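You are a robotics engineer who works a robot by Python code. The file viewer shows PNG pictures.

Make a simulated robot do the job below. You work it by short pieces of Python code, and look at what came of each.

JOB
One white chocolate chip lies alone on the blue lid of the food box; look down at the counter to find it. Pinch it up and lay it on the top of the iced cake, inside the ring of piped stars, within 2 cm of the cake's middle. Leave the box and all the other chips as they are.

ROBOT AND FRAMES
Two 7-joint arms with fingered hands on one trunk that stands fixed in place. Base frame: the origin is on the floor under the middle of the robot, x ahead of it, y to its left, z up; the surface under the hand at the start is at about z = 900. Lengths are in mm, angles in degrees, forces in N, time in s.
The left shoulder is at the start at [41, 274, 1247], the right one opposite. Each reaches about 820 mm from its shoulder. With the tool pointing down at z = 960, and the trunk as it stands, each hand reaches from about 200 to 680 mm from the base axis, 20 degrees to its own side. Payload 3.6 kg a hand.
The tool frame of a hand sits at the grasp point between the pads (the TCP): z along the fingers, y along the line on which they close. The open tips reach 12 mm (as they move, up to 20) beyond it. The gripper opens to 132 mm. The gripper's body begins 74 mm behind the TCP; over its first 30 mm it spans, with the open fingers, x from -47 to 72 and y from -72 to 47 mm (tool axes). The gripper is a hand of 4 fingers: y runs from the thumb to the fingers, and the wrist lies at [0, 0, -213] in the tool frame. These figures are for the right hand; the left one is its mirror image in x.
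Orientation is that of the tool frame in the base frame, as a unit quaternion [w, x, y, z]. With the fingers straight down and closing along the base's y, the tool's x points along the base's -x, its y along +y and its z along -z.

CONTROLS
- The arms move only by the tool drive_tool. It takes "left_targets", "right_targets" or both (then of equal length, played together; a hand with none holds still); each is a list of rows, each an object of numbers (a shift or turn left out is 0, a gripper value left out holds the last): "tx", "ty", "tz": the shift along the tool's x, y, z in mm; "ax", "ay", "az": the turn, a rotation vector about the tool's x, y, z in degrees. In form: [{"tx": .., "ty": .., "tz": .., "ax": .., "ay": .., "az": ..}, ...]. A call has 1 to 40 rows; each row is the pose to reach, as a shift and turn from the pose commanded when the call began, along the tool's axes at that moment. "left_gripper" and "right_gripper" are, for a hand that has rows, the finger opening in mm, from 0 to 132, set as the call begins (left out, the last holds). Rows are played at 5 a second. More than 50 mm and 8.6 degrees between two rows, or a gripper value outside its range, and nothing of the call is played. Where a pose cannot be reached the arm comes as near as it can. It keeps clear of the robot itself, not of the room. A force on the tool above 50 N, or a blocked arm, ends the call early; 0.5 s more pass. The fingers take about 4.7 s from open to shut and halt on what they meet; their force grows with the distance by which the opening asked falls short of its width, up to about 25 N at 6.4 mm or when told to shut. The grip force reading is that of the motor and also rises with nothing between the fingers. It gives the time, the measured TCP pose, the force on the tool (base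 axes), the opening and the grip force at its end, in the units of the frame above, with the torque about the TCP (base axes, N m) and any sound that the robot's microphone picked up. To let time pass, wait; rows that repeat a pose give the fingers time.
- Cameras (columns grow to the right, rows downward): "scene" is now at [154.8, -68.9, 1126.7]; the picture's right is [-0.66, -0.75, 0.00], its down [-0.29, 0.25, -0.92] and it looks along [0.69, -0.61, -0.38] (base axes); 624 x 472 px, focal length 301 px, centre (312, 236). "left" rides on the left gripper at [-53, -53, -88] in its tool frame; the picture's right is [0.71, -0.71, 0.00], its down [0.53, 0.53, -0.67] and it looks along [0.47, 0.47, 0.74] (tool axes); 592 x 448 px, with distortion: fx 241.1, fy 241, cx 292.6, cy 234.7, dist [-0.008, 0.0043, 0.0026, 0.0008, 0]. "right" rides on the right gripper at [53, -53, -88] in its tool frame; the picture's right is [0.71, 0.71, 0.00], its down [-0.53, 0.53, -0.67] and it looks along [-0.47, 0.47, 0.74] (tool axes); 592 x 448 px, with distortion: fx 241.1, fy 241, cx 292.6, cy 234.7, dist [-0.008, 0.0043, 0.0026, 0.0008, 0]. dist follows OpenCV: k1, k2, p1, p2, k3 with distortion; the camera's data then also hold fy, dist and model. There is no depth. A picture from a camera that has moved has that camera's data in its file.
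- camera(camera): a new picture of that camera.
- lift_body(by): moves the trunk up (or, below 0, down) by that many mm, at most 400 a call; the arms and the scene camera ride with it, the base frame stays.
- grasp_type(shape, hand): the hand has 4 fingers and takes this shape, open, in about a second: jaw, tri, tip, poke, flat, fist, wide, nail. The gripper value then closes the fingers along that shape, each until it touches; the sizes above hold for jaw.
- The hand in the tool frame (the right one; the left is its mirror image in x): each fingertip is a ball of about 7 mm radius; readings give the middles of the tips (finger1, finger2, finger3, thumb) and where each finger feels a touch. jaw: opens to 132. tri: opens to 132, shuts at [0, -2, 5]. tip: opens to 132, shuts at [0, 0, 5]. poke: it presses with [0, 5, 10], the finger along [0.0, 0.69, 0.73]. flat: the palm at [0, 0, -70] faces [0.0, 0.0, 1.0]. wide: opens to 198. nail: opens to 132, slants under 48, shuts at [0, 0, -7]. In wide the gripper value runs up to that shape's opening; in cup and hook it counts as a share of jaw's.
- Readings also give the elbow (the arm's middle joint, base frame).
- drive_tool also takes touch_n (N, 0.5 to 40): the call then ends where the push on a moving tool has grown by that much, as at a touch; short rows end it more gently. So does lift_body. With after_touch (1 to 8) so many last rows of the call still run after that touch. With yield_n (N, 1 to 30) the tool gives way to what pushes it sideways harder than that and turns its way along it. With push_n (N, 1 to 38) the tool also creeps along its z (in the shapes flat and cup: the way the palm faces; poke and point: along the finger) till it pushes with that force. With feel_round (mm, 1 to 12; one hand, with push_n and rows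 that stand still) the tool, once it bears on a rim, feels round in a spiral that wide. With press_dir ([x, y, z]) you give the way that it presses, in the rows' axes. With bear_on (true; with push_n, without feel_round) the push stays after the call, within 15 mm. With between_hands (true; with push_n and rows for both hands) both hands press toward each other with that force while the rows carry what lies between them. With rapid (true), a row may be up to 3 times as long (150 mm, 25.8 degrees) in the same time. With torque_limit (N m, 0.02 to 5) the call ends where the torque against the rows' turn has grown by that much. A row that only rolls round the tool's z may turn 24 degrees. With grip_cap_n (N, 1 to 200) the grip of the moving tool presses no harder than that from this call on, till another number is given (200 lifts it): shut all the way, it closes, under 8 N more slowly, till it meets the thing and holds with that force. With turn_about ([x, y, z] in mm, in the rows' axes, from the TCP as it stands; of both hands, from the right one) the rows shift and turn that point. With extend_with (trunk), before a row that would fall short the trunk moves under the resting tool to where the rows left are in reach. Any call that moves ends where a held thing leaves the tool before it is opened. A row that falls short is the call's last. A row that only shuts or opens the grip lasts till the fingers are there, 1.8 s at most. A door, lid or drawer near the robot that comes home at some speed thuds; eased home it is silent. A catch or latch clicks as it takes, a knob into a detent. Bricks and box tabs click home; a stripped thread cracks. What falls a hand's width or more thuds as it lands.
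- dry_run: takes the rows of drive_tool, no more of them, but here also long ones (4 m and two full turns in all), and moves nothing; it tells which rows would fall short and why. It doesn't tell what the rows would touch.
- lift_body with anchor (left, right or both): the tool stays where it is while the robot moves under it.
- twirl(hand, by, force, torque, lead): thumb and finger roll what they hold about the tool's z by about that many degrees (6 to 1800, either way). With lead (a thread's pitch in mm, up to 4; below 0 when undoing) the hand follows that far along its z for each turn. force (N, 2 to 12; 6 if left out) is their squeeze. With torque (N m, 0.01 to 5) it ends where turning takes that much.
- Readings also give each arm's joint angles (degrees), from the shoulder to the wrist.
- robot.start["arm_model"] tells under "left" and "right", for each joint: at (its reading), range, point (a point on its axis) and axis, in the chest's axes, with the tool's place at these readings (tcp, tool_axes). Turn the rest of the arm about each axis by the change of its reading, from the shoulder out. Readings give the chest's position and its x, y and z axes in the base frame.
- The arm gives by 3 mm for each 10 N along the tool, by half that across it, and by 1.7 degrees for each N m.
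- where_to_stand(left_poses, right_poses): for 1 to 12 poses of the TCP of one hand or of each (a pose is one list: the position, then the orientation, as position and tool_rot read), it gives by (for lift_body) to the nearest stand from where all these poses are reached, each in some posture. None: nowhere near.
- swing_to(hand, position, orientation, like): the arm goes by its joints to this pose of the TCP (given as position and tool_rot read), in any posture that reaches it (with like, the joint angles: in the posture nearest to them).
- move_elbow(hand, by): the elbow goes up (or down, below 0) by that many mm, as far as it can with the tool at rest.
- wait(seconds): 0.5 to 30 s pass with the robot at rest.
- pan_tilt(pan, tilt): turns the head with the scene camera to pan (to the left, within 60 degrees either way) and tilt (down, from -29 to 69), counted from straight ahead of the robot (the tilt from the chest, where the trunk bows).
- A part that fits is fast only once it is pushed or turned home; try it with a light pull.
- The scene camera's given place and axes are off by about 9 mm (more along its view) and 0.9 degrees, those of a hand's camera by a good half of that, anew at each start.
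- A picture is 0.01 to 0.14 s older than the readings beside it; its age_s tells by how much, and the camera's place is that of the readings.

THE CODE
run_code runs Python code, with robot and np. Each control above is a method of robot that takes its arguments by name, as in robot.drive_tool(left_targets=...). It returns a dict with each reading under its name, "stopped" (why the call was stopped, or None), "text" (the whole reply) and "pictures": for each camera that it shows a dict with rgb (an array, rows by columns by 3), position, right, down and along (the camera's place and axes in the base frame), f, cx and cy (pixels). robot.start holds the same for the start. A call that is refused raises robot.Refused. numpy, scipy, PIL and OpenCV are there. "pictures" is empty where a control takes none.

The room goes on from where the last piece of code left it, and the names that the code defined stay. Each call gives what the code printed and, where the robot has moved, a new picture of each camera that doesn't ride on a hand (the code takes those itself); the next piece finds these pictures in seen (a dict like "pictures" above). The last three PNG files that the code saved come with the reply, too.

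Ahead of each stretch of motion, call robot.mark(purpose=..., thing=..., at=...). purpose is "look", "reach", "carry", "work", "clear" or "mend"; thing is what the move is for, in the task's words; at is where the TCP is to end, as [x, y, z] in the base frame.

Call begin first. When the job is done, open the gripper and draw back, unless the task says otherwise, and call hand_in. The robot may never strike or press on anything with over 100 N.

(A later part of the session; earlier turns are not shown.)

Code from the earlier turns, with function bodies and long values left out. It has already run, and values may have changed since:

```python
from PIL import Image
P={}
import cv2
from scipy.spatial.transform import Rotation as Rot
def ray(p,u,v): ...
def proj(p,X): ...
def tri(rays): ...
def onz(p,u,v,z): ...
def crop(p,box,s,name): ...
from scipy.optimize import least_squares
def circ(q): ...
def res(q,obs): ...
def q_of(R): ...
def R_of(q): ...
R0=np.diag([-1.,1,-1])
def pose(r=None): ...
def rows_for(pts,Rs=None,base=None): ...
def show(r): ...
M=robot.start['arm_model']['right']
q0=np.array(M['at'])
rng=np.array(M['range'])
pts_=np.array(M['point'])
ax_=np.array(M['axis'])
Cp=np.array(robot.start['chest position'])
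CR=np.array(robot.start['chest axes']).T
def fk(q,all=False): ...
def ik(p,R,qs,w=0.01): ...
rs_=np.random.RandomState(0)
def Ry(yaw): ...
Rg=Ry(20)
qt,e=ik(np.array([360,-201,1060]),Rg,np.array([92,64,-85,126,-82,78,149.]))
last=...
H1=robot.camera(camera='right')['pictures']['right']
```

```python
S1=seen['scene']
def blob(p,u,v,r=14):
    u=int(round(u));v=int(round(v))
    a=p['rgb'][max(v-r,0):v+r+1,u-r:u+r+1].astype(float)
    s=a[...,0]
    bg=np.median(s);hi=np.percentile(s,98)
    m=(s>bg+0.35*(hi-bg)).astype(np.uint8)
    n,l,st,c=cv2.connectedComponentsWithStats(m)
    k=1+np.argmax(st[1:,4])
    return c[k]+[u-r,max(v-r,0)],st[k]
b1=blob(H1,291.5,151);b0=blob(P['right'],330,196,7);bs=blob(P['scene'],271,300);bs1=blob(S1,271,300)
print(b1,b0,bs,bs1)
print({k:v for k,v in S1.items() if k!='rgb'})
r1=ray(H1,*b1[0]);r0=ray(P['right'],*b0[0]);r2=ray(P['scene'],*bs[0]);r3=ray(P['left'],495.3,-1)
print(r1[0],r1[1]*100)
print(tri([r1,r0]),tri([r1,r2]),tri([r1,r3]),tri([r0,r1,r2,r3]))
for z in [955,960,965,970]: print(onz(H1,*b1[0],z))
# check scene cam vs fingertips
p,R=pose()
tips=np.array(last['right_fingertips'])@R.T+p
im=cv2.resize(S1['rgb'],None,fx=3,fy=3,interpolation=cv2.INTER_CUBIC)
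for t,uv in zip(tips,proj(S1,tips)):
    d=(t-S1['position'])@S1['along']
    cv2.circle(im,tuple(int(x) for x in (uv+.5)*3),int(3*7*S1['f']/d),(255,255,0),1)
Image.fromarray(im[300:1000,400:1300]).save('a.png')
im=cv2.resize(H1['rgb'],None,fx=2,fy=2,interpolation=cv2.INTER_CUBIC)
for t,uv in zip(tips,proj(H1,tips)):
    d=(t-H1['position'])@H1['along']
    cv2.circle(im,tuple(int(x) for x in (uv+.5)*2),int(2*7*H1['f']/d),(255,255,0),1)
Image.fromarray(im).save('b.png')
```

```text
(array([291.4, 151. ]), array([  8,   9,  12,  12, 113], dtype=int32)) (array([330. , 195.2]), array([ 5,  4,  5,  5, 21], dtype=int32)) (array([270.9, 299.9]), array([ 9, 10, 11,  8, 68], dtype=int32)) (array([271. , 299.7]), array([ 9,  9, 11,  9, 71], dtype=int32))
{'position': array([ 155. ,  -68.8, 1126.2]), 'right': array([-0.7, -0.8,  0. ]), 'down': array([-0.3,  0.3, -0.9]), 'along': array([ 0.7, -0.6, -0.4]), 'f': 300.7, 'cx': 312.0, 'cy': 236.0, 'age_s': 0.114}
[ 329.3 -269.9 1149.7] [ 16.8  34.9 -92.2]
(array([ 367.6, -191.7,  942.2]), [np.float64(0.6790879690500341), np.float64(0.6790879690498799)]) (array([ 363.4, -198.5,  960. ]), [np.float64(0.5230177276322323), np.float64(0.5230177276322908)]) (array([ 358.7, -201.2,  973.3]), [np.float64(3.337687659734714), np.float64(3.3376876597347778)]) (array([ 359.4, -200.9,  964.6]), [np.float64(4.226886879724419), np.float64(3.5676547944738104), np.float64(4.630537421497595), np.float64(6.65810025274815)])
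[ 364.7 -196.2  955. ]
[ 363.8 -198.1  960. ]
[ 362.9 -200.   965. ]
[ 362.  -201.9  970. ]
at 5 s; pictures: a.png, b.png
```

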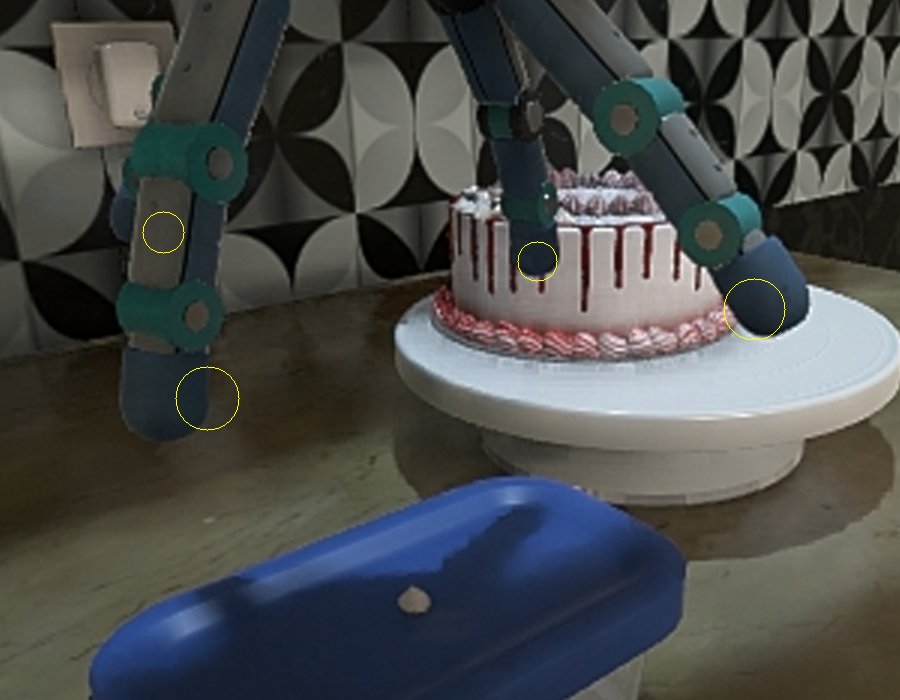

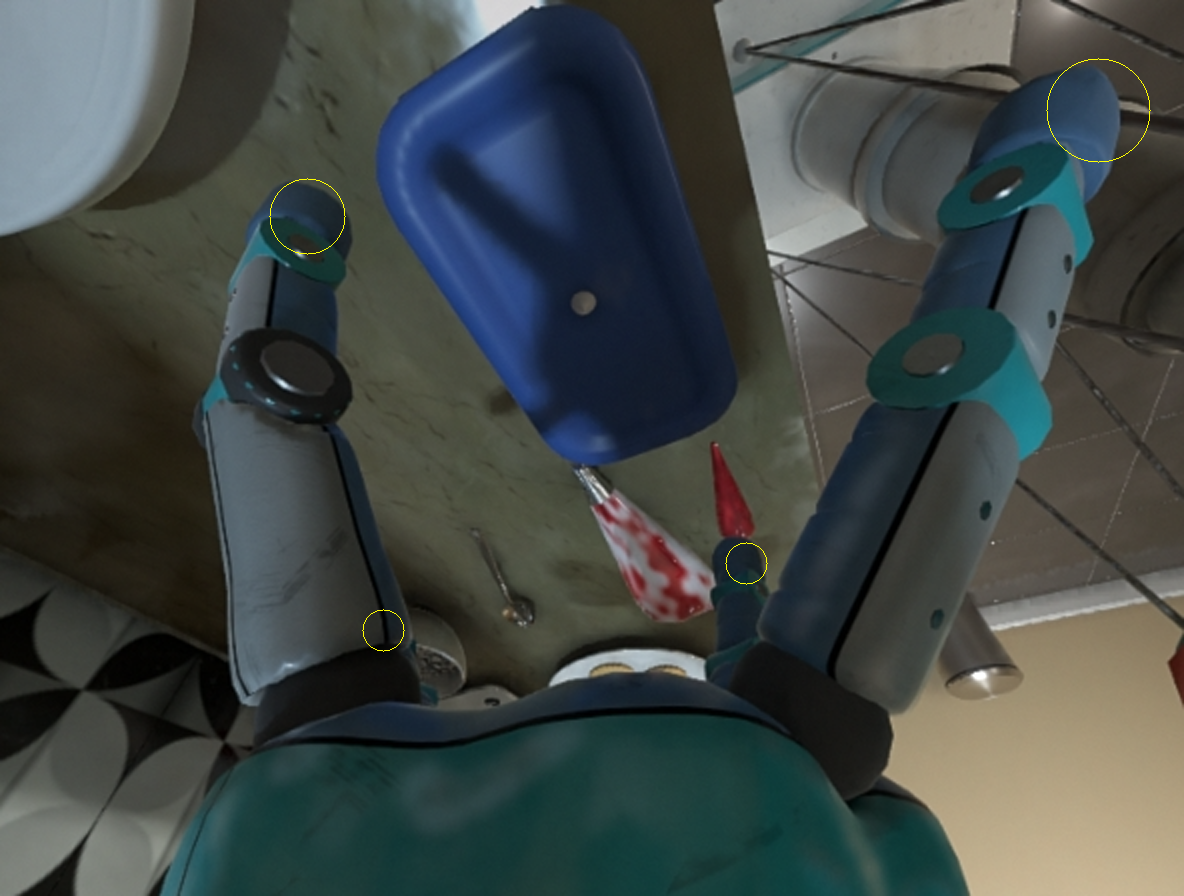

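```python
def line(a,b,n,ease=True):
    s=np.arange(1,n+1)/n
    if ease: s=s*s*(3-2*s)
    return [np.array(a,float)+(np.array(b,float)-np.array(a,float))*x for x in s]
cmd=np.array([360,-201,1060.])
tgt=np.array([363,-199,992.])
robot.mark(purpose="reach",thing="white chocolate chip on the blue lid",at=[363,-199,962])
last=robot.drive_tool(right_targets=rows_for(line(cmd,tgt,18),base=(cmd,Rg)),right_gripper=21);cmd=tgt;show(last)
H2=robot.camera(camera='right')['pictures']['right']
S2=robot.camera(camera='scene')['pictures']['scene']
L2=last
def overlay(p,r,box,s,name,extra=[]):
    pp,R=pose(r)
    tips=np.array(r['right_fingertips'])@R.T+pp
    im=cv2.resize(p['rgb'],None,fx=s,fy=s,interpolation=cv2.INTER_CUBIC)
    for t,uv in zip(tips,proj(p,tips)):
        d=(t-p['position'])@p['along']
        cv2.circle(im,tuple(int(x) for x in (uv+.5)*s),int(s*7*p['f']/d),(255,255,0),1)
    for t in [pp]+list(extra):
        uv=proj(p,t)[0]
        cv2.drawMarker(im,tuple(int(x) for x in (uv+.5)*s),(0,255,0),cv2.MARKER_CROSS,10,1)
    Image.fromarray(im[box[1]*s:box[3]*s,box[0]*s:box[2]*s]).save(name)
overlay(H2,last,(190,130,400,330),5,'a.png')
overlay(S2,last,(170,160,370,340),5,'b.png')
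```

```text
time 11.1
stopped None
right_position [363.9, -198.9, 991.8]
right_tool_rot [-0.001, -0.172, 0.985, 0.0]
right_force [-0.4, -0.2, -0.3]
right_opening 21.7
right_gripper_force 0.0
right_fingertips [[93.2, -0.3, -7.2], [0.2, 17.2, -6.6], [-95.6, 0.6, -8.6], [-0.3, -18.2, -7.5]]
right_joint angles [85.6, 61.4, -85.5, 124.7, -89.4, 75.9, 150.5]
right_elbow [285.7, -469.3, 1277.6]
[]
at 11 s; pictures: scene, a.png, b.png
```

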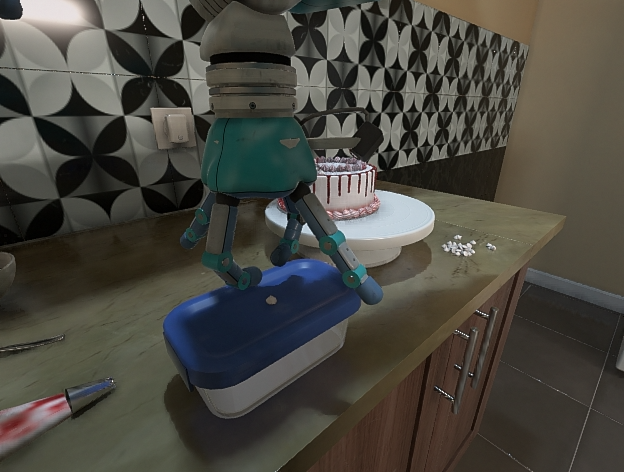

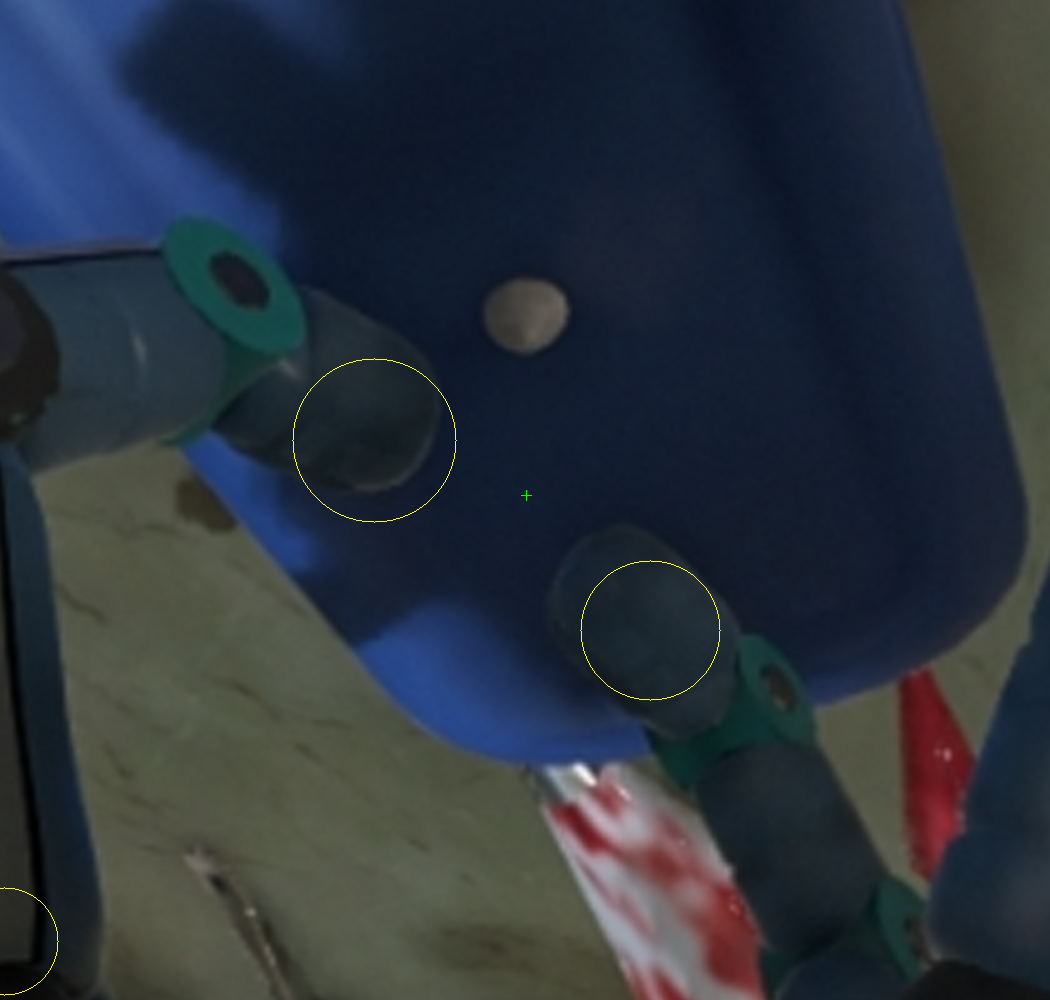

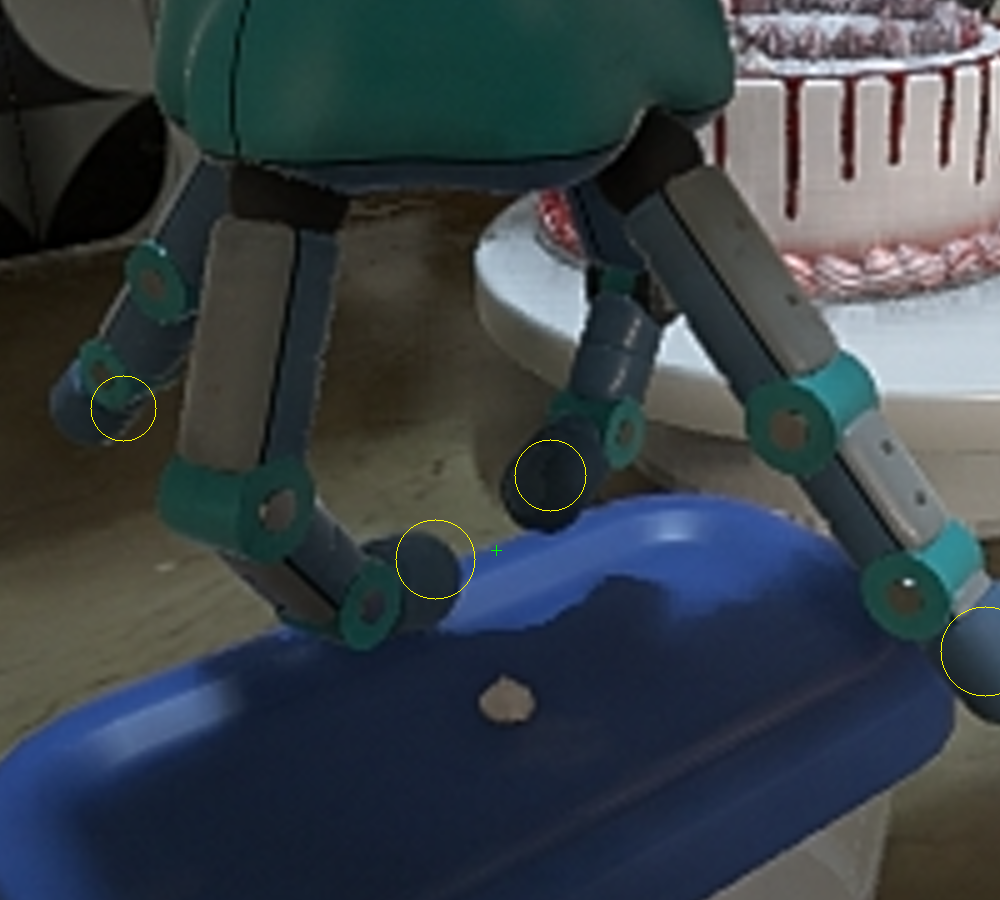

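```python
def crop2(p,box,s,name,g=0.6,grid=10):
    a=(255*(p['rgb']/255.)**g).astype(np.uint8)
    im=cv2.resize(a[box[1]:box[3],box[0]:box[2]],None,fx=s,fy=s,interpolation=cv2.INTER_CUBIC)
    if grid:
      for u in range(-(-box[0]//grid)*grid,box[2],grid):
        for v in range(-(-box[1]//grid)*grid,box[3],grid):
            cv2.circle(im,(int((u-box[0]+.5)*s),int((v-box[1]+.5)*s)),1,(255,255,0),-1)
        cv2.putText(im,str(u),(int((u-box[0]+.5)*s)-12,12),0,0.4,(255,255,0))
      for v in range(-(-box[1]//grid)*grid,box[3],grid): cv2.putText(im,str(v),(0,int((v-box[1]+.5)*s)+4),0,0.4,(255,255,0))
    Image.fromarray(im).save(name)
crop2(H2,(210,160,370,300),7,'a.png',0.5)
crop2(S2,(195,225,315,315),10,'b.png',0.5)
crop(H2,(0,0,592,448),2,'c.png')
b2=blob(H2,295,193,18);print(b2)
r4=ray(H2,*b2[0])
print(tri([r1,r4]),tri([r0,r1,r4]),tri([r4,r2]))
```

```text
(array([294.9, 192.4]), array([ 10,  11,  17,  14, 187], dtype=int32))
(array([ 364.8, -195.9,  954.4]), [np.float64(0.009633643790661114), np.float64(0.009633643790570419)]) (array([ 366.5, -193.4,  947.1]), [np.float64(1.4879119300838684), np.float64(0.34224104061903105), np.float64(1.33463818407578)]) (array([ 363.4, -199. ,  959.6]), [np.float64(0.07399063513439884), np.float64(0.07399063513448627)])
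at 11 s; pictures: a.png, b.png, c.png
```

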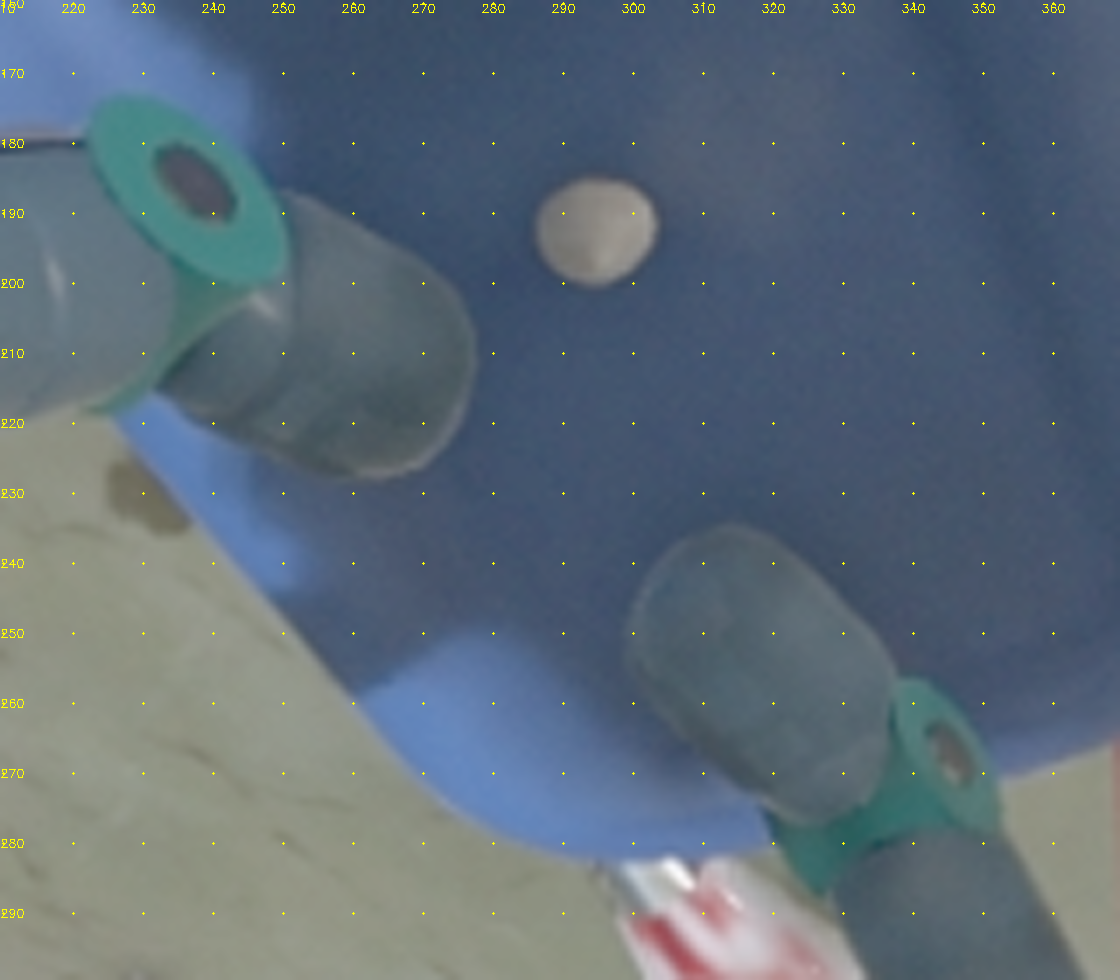

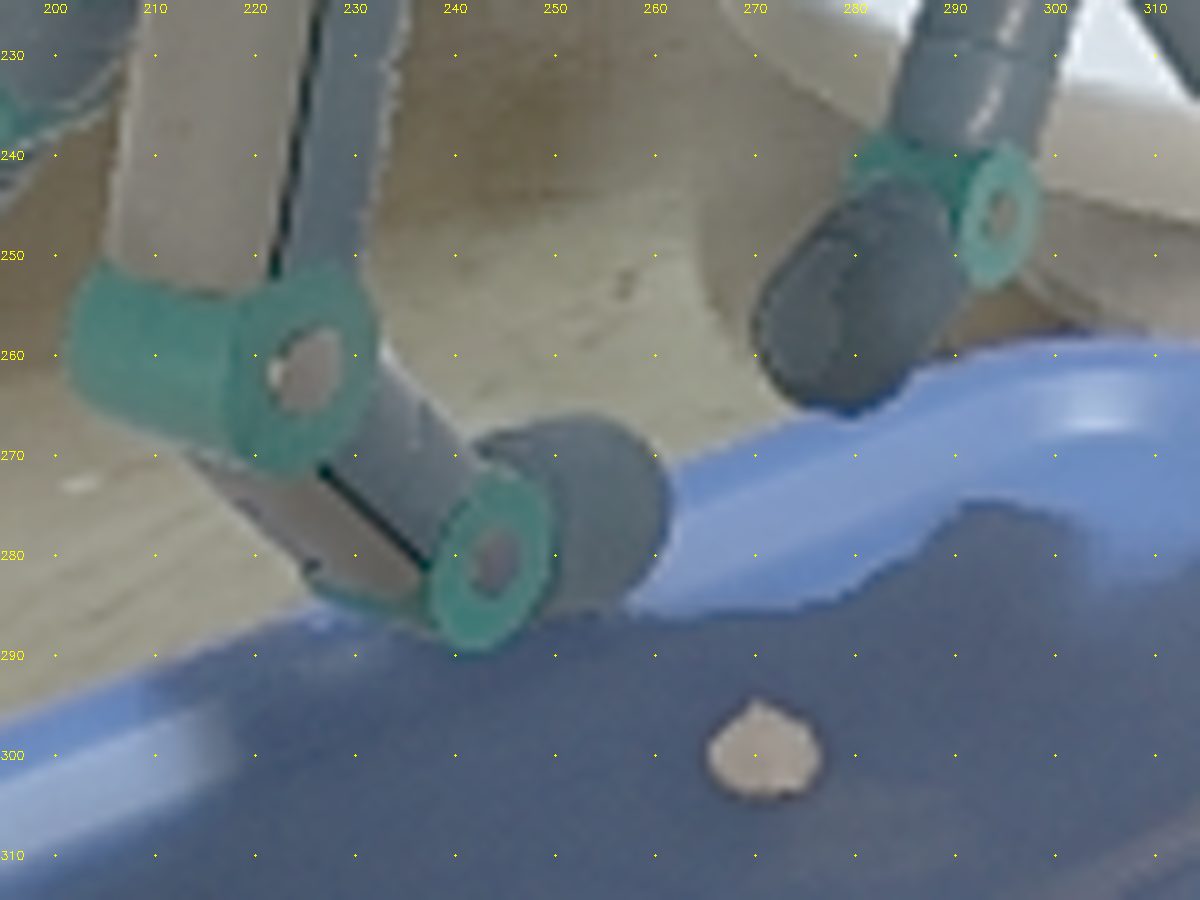

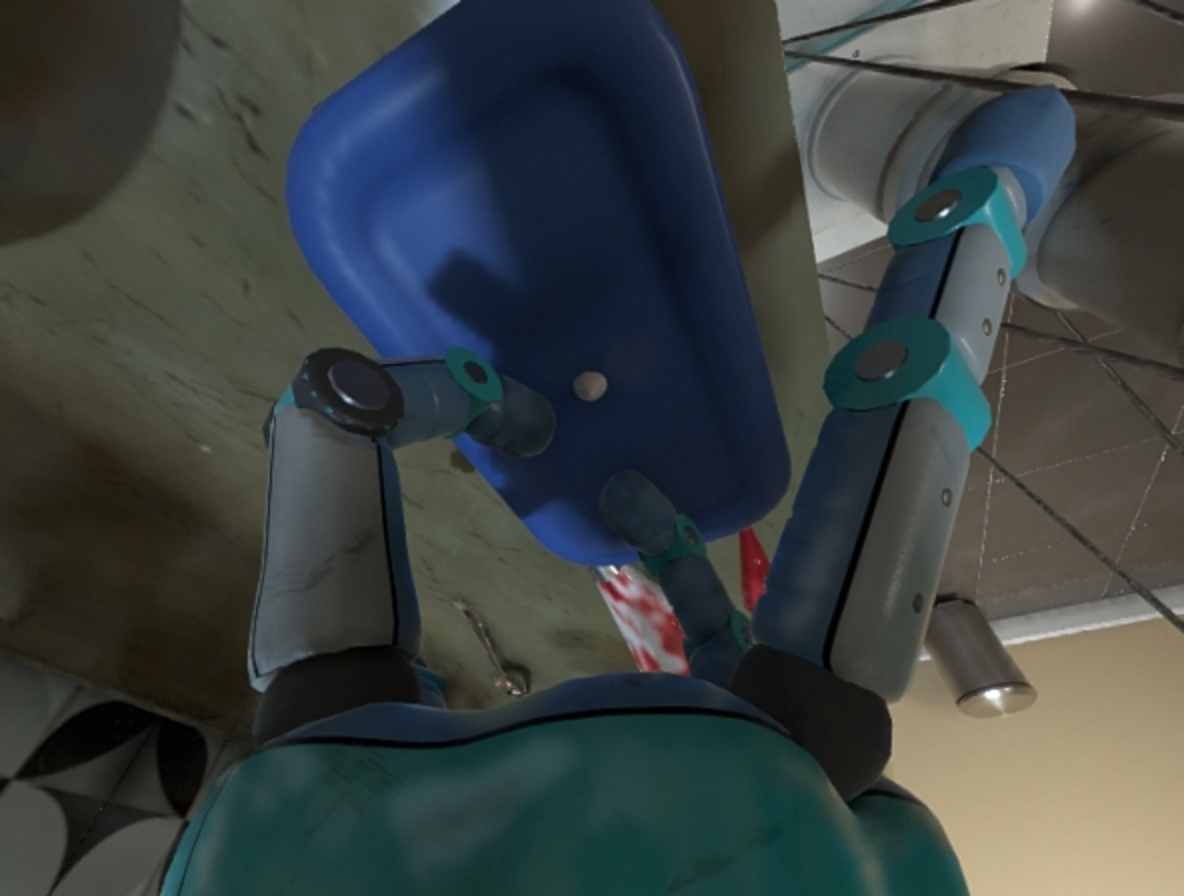

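```python
def sheet(items,name,r=16,s=8,cols=5):
    tiles=[]
    for lab,p,u,v in items:
        a=(255*(p['rgb']/255.)**0.6).astype(np.uint8)
        Mx=np.array([[s,0,r*s-u*s],[0,s,r*s-v*s]],float)
        t=cv2.warpAffine(a,Mx,(2*r*s,2*r*s),flags=cv2.INTER_CUBIC)
        cv2.drawMarker(t,(r*s,r*s),(255,0,0),cv2.MARKER_CROSS,16,1)
        cv2.putText(t,lab,(2,14),0,0.5,(255,255,0));tiles.append(t)
    while len(tiles)%cols: tiles.append(0*tiles[0])
    Image.fromarray(np.vstack([np.hstack(tiles[i:i+cols]) for i in range(0,len(tiles),cols)])).save(name)
H0=P['right']
obs={'H2 td':(H2,237.3,185.5),'H2 f2d':(H2,345.3,267),'H2 tm':(H2,177,191),'H2 f2m':(H2,370.5,314.5),'H2 f1d':(H2,468.5,101),'H2 f1m':(H2,440.5,179.5),
'S2 td':(S2,294.7,245.8),'S2 f2d':(S2,243.7,280.7),'S2 f2m':(S2,225.2,261.5),'S2 f1d':(S2,350.1,278.9),'S2 f1m':(S2,327.5,245.5),'S2 f3m':(S2,199.9,216.3),'S2 f3d':(S2,189.7,234.5),
'H1 td':(H1,151.5,123),'H1 tm':(H1,148,183),'H1 f1d':(H1,498,92),'H1 f1m':(H1,466.5,177),
'S1 f2d':(S1,198.3,204.7),'S1 f2m':(S1,206.2,153.5),'S1 f1d':(S1,368.8,178.2),'S1 f1m':(S1,340.5,139.2),'S1 td':(S1,314.5,167),'S1 tm':(S1,310.5,140.2)}
sheet([(k,)+v for k,v in obs.items()],'a.png',r=20,s=6)
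```

```text
at 11 s; pictures: a.png
```

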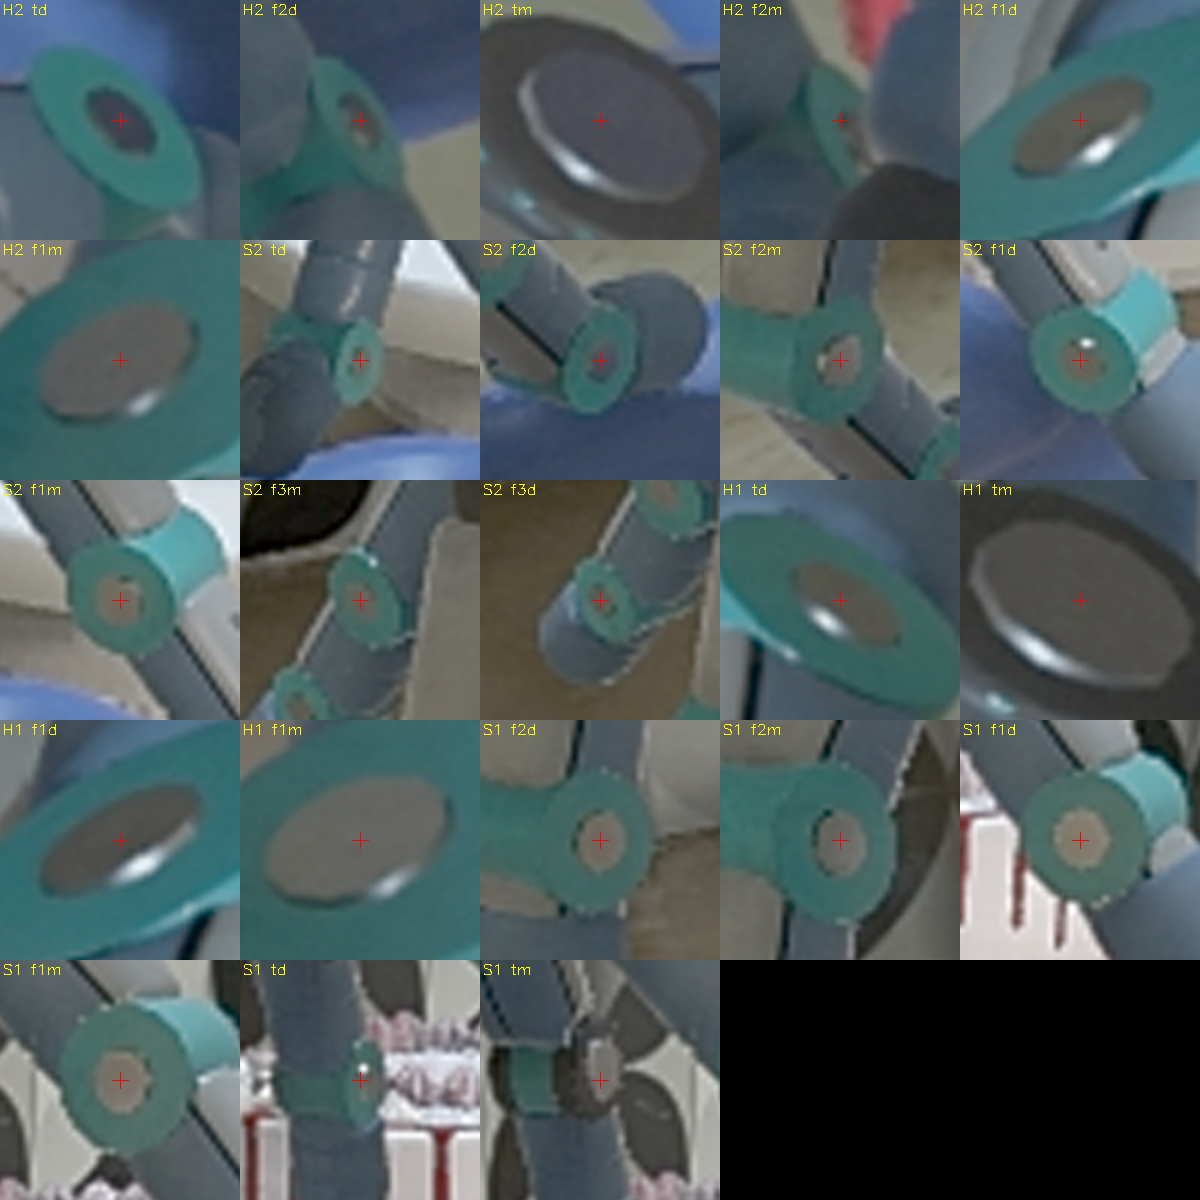

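```python
def corr(p,e):
    B=np.stack([p['right'],p['down'],p['along']],1)
    B2=B@Rot.from_rotvec(np.radians(e[3:])).as_matrix()
    q=dict(p);q['position']=p['position']+B@e[:3];q['right'],q['down'],q['along']=B2.T
    return q
L1={'right_position':[360.3,-201.3,1059.5],'right_tool_rot':[-0.001,-0.172,0.985,0.0],'right_fingertips':[[96.1,-0.2,-9.7],[-0.5,71.8,5.2],[-95.6,0.6,-8.6],[0.1,-72.9,5.2]]}
obs['H2 tm']=(H2,180.3,191);obs['H2 f2m']=(H2,373,317.5);obs['H1 td']=(H1,152.5,123.3);obs['H1 tm']=(H1,148.3,182.7)
rad={'f1':np.array([1.,0,0]),'f2':np.array([0,1.,0]),'f3':np.array([-1.,0,0]),'t':np.array([0,-1.,0])}
idx={'f1':0,'f2':1,'f3':2,'t':3}
chipobs=[('H',H0,b0[0],0.5),('H',H1,b1[0],0.4),('H',H2,b2[0],0.4),('S',S2,(271,299.8),0.4)]
def model(x,verbose=False):
    eh,es,chip=x[:6],x[6:12],x[12:15]
    wd,wm,wtm=x[15:18];off=x[18:30].reshape(3,2,2)
    out=list(eh/[3,3,4,.4,.4,.4])+list(es/[6,6,12,.7,.7,.7])
    for k,(p,u,v) in obs.items():
        cam,n=k.split();f,j=n[:-1],n[-1]
        L=L1 if cam[1]=='1' else L2
        cfg=2 if f in('f1','f3') else int(cam[1])-1
        tip=np.array(L['right_fingertips'][idx[f]])
        o=off[cfg,0 if j=='d' else 1]
        w=wd if j=='d' else (wtm if f=='t' else wm)
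        side=np.array([1.,0,0]) if f in('t','f2') else np.array([0,-1. if cam[0]=='H' else 1.,0])
        nom=rad[f]*[72.3,17.7,95][cfg]+np.array([0,0,[5.2,-7,-8.5][cfg]])
        X=nom+(tip-nom)*(0.8 if j=='d' else 0.5)+rad[f]*o[0]+np.array([0,0,o[1]])+side*w
        pp,R=pose(L)
        d=proj(corr(p,eh if cam[0]=='H' else es),pp+R@X)[0]-[u,v]
        if verbose: print(k,X,d)
        out+=list(d/(1.5 if cam[0]=='H' else 0.6))
    for c,p,uv,sg in chipobs:
        d=proj(corr(p,eh if c=='H' else es),chip)[0]-uv
        if verbose: print('chip',c,d)
        out+=list(d/sg)
    pp,R=pose(L2)
    for c,p,i,uv in [('H',H2,3,(261,210)),('H',H2,1,(315,251)),('S',S2,3,(279,257)),('S',S2,1,(251.5,276))]:
        d=proj(corr(p,eh if c=='H' else es),pp+R@np.array(L2['right_fingertips'][i]))[0]-uv
        if verbose: print('tip',c,i,d)
        out+=list(d/(3 if c=='H' else 2))
    l=np.linalg.norm(off[:,0],axis=1);l2=np.linalg.norm(off[:,0]-off[:,1],axis=1)
    if verbose: print(l,l2)
    out+=list((l-l.mean())/0.4)+list((l2-l2.mean())/0.3)
    return np.array(out)
x0=np.r_[np.zeros(12),363,-199,960,8,9,11,0,-20,-5,-45,17,-10,35,-25,-12,-15,-25,-35]
s=least_squares(model,x0,loss='soft_l1');xs=s.x
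model(xs,True);sd=np.sqrt(np.diag(np.linalg.inv(s.jac.T@s.jac)))
print(xs[:6],xs[6:12],xs[12:15],xs[15:18]);print(sd[:15])
pp,R=pose(L2);print('chip in tool',R.T@(xs[12:15]-pp))
```

```text
H2 td [  6.2 -35.5 -12.6] [-1.   1.8]
H2 f2d [  6.6  34.7 -11.8] [-0.1 -0. ]
H2 tm [  6.2 -51.  -35.7] [-0.8  5.6]
H2 f2m [  7.   50.5 -35.3] [0.3 0.7]
H2 f1d [ 80.9  -6.6 -20.9] [ 8.1 -0.3]
H2 f1m [ 62.8  -7.1 -42.7] [7.4 0.7]
S2 td [  6.2 -35.5 -12.6] [-0.7  0.3]
S2 f2d [  6.6  34.7 -11.8] [-0.1  0.5]
S2 f2m [  7.   50.5 -35.3] [-0.1  0.3]
S2 f1d [ 80.9   6.2 -20.9] [ 2.1 -0.9]
S2 f1m [ 62.8   6.8 -42.7] [ 1.4 -0.8]
S2 f3m [-64.    7.2 -43.4] [ 0.  -0.3]
S2 f3d [-82.8   6.9 -22.1] [-0.3 -0.1]
H1 td [  6.5 -69.3 -12.7] [ 1.5 -2.2]
H1 tm [  6.4 -59.1 -39.1] [ 0.9 -2.1]
H1 f1d [ 83.2  -6.6 -22.9] [-11.    0.8]
H1 f1m [ 64.2  -7.  -43.9] [-13.   -2.8]
S1 f2d [  6.   68.4 -12.7] [ 0.  -0.9]
S1 f2m [  6.7  58.6 -39.1] [0.  0.1]
S1 f1d [ 83.2   6.2 -22.9] [-0.5  0.5]
S1 f1m [ 64.2   6.8 -43.9] [-0.5  1.8]
S1 td [  6.5 -69.3 -12.7] [1.7 0.2]
S1 tm [  6.4 -59.1 -39.1] [ 0. -2.]
chip H [0.2 0.3]
chip H [-0.2 -1.2]
chip H [0.1 0.3]
chip S [-0.   0.1]
tip H 3 [-0.1  3.5]
tip H 1 [-1.4 -1.3]
tip S 3 [-1.3 -0.3]
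tip S 1 [ 1.3 -1. ]
[18.2 18.2 18.5] [28.2 28.1 28.4]
[ 2.4  1.9 -7.4 -0.3  0.   0.2] [ 1.7 -0.3 17.2  0.1 -0.4  0.1] [ 360.3 -199.8  965.7] [6.4 6.9 6.4]
[0.5 0.8 1.4 0.2 0.2 0.3 1.4 1.3 1.8 0.3 0.3 0.2 0.5 0.4 1. ]
chip in tool [ 3.6  0.4 26.1]
at 11 s; pictures: none, as the robot has not moved
```

```python
eh,es=xs[:6].copy(),xs[6:12].copy()
tgt=cmd+Rg@np.array([3.4,0.7,25.0]);print(tgt)
robot.mark(purpose="reach",thing="white chocolate chip on the blue lid",at=[360.4,-199.5,962])
last=robot.drive_tool(right_targets=rows_for(line(cmd,tgt,7),base=(cmd,Rg)),touch_n=3);cmd=tgt;show(last)
H3=robot.camera(camera='right')['pictures']['right']
S3=robot.camera(camera='scene')['pictures']['scene'];L3=last
crop2(H3,(210,160,370,300),7,'a.png',0.5)
crop2(S3,(205,245,325,335),10,'b.png',0.5)
print(proj(corr(H3,eh),xs[12:15]),blob(H3,290,222,14))
```

```text
[ 359.6 -199.5  967. ]
time 12.9
stopped None
right_position [358.6, -199.8, 968.4]
right_tool_rot [-0.001, -0.172, 0.985, 0.0]
right_force [-0.2, -0.3, 0.8]
right_opening 21.7
right_gripper_force 0.0
right_fingertips [[93.2, -0.3, -7.2], [0.2, 17.2, -6.6], [-95.6, 0.6, -8.6], [-0.3, -18.2, -7.5]]
right_joint angles [82.8, 60.2, -87.1, 124.8, -93.5, 74.2, 151.7]
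right_elbow [288.3, -470.4, 1263.1]
[]
[[287.3 221.2]] (array([289.3, 221.8]), array([  4,   7,  19,  15, 212], dtype=int32))
at 13 s; pictures: scene, a.png, b.png
```

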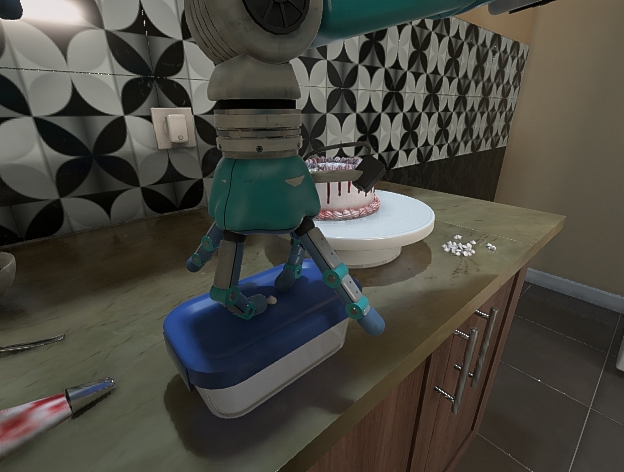

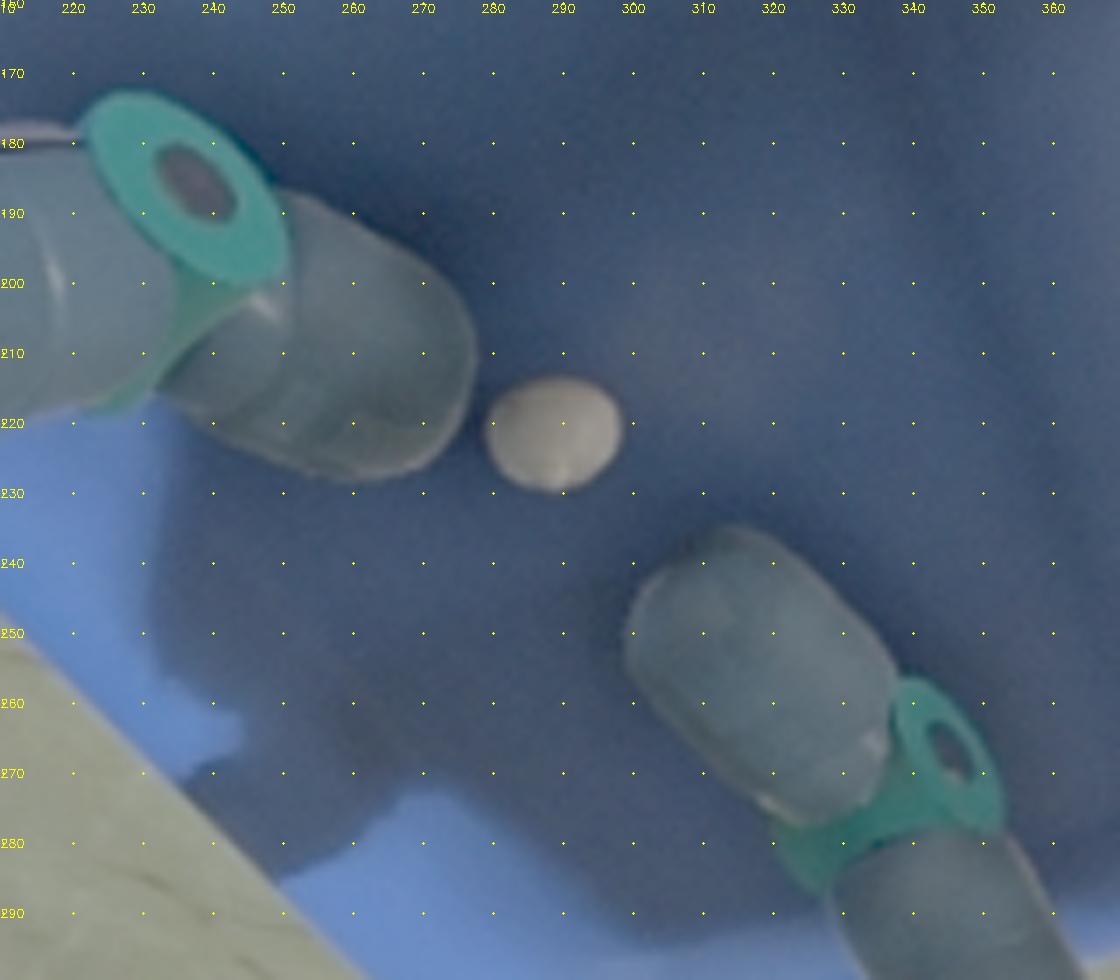

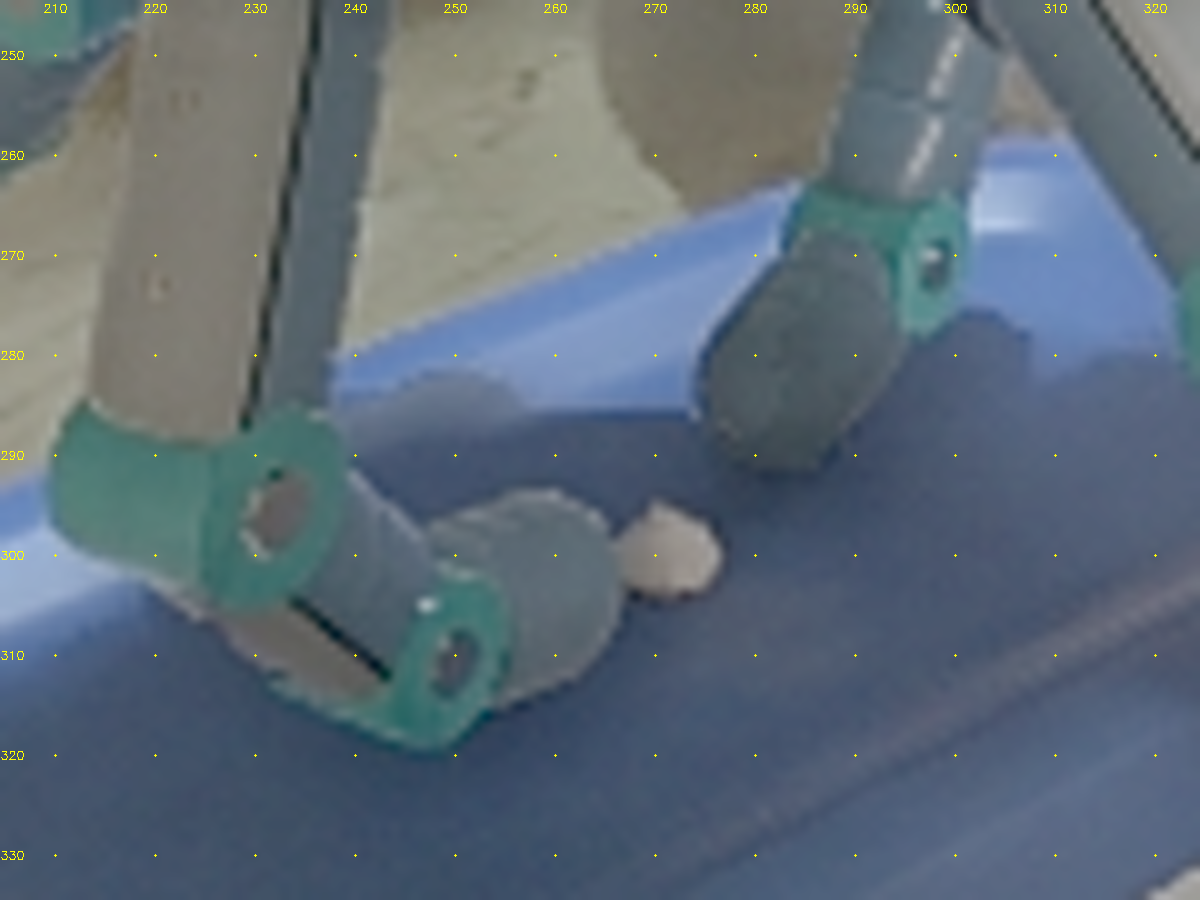

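```python
Z=dict(tx=0,ty=0,tz=0)
robot.mark(purpose="reach",thing="white chocolate chip on the blue lid",at=[359,-200,964])
last=robot.drive_tool(right_targets=[Z]*5,push_n=3);show(last)
if last['right_force'][2]>1.5:
    last=robot.drive_tool(right_targets=[Z]*8,right_gripper=0,grip_cap_n=5,push_n=3);print(last['text'])
H4=robot.camera(camera='right')['pictures']['right']
S4=robot.camera(camera='scene')['pictures']['scene'];L4=last
crop2(H4,(210,160,370,300),7,'a.png',0.5)
crop2(S4,(205,245,325,335),10,'b.png',0.5)
```

```text
time 14.2
stopped None
right_position [360.0, -198.8, 963.7]
right_tool_rot [-0.001, -0.172, 0.985, 0.0]
right_force [1.4, 0.5, 4.1]
right_opening 21.7
right_gripper_force 0.0
right_fingertips [[93.2, -0.3, -7.2], [0.2, 17.2, -6.6], [-95.6, 0.6, -8.6], [-0.3, -18.2, -7.5]]
right_joint angles [82.3, 59.9, -87.4, 124.6, -94.1, 74.0, 151.9]
right_elbow [288.5, -468.3, 1258.3]
[('right_touch', [None, [-0.5, 17.0, -1.0], None, [0.1, -16.6, -0.7]])]
time: 16.8
left_position: [419.5, -10.7, 1179.1]
left_tool_rot: [-0.001, -0.001, 1.0, 0.001]
left_force: [0.3, -0.7, 0.2]
left_mean force: [-0.07, -0.09, 0.07]
left_ft_torque: [0.02, -0.04, 0.01]
left_opening: 131.9
left_gripper_force: 0.0
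left_shape: jaw
left_fingertips: [[-72.8, -0.1, 4.6], [0.0, 73.0, 4.7], [72.7, -0.4, 5.6], [0.0, -73.6, 4.8]]
left_joint angles: [113.2, 27.6, -78.3, 80.7, -65.5, 91.6, -13.1]
left_elbow: [326.9, 263.5, 1374.7]
right_position: [360.0, -198.8, 963.7]
right_tool_rot: [0.0, -0.172, 0.985, 0.0]
right_force: [1.4, -0.6, 2.8]
right_mean force: [0.51, 0.05, 2.68]
right_ft_torque: [-0.02, -0.03, 0.0]
right_opening: 4.6
right_gripper_force: 4.8
right_shape: nail
right_fingertips: [[80.6, 0.3, 2.3], [-0.4, 7.7, -7.2], [-87.8, 0.1, -1.8], [-0.2, -9.3, -7.5]]
right_touch: [-, [0.5, 5.5, -1.8], -, [0.3, -4.6, -1.9]]
right_joint angles: [82.3, 59.9, -87.3, 124.7, -94.2, 73.9, 151.9]
right_elbow: [288.5, -468.3, 1258.3]
right joints allow a turn about the tool's z of: [20.0, -320.0]
trunk travel left (down, up): [-496.0, 180.0]
chest position: [3.8, 1.1, 1218.6]
chest axes: [[0.9999, 0.0001, -0.0117], [-0.0001, 1.0, 0.0], [0.0117, 0.0, 0.9999]]
head pan, tilt: [-41.2, 22.5]
at 17 s; pictures: scene, a.png, b.png
```

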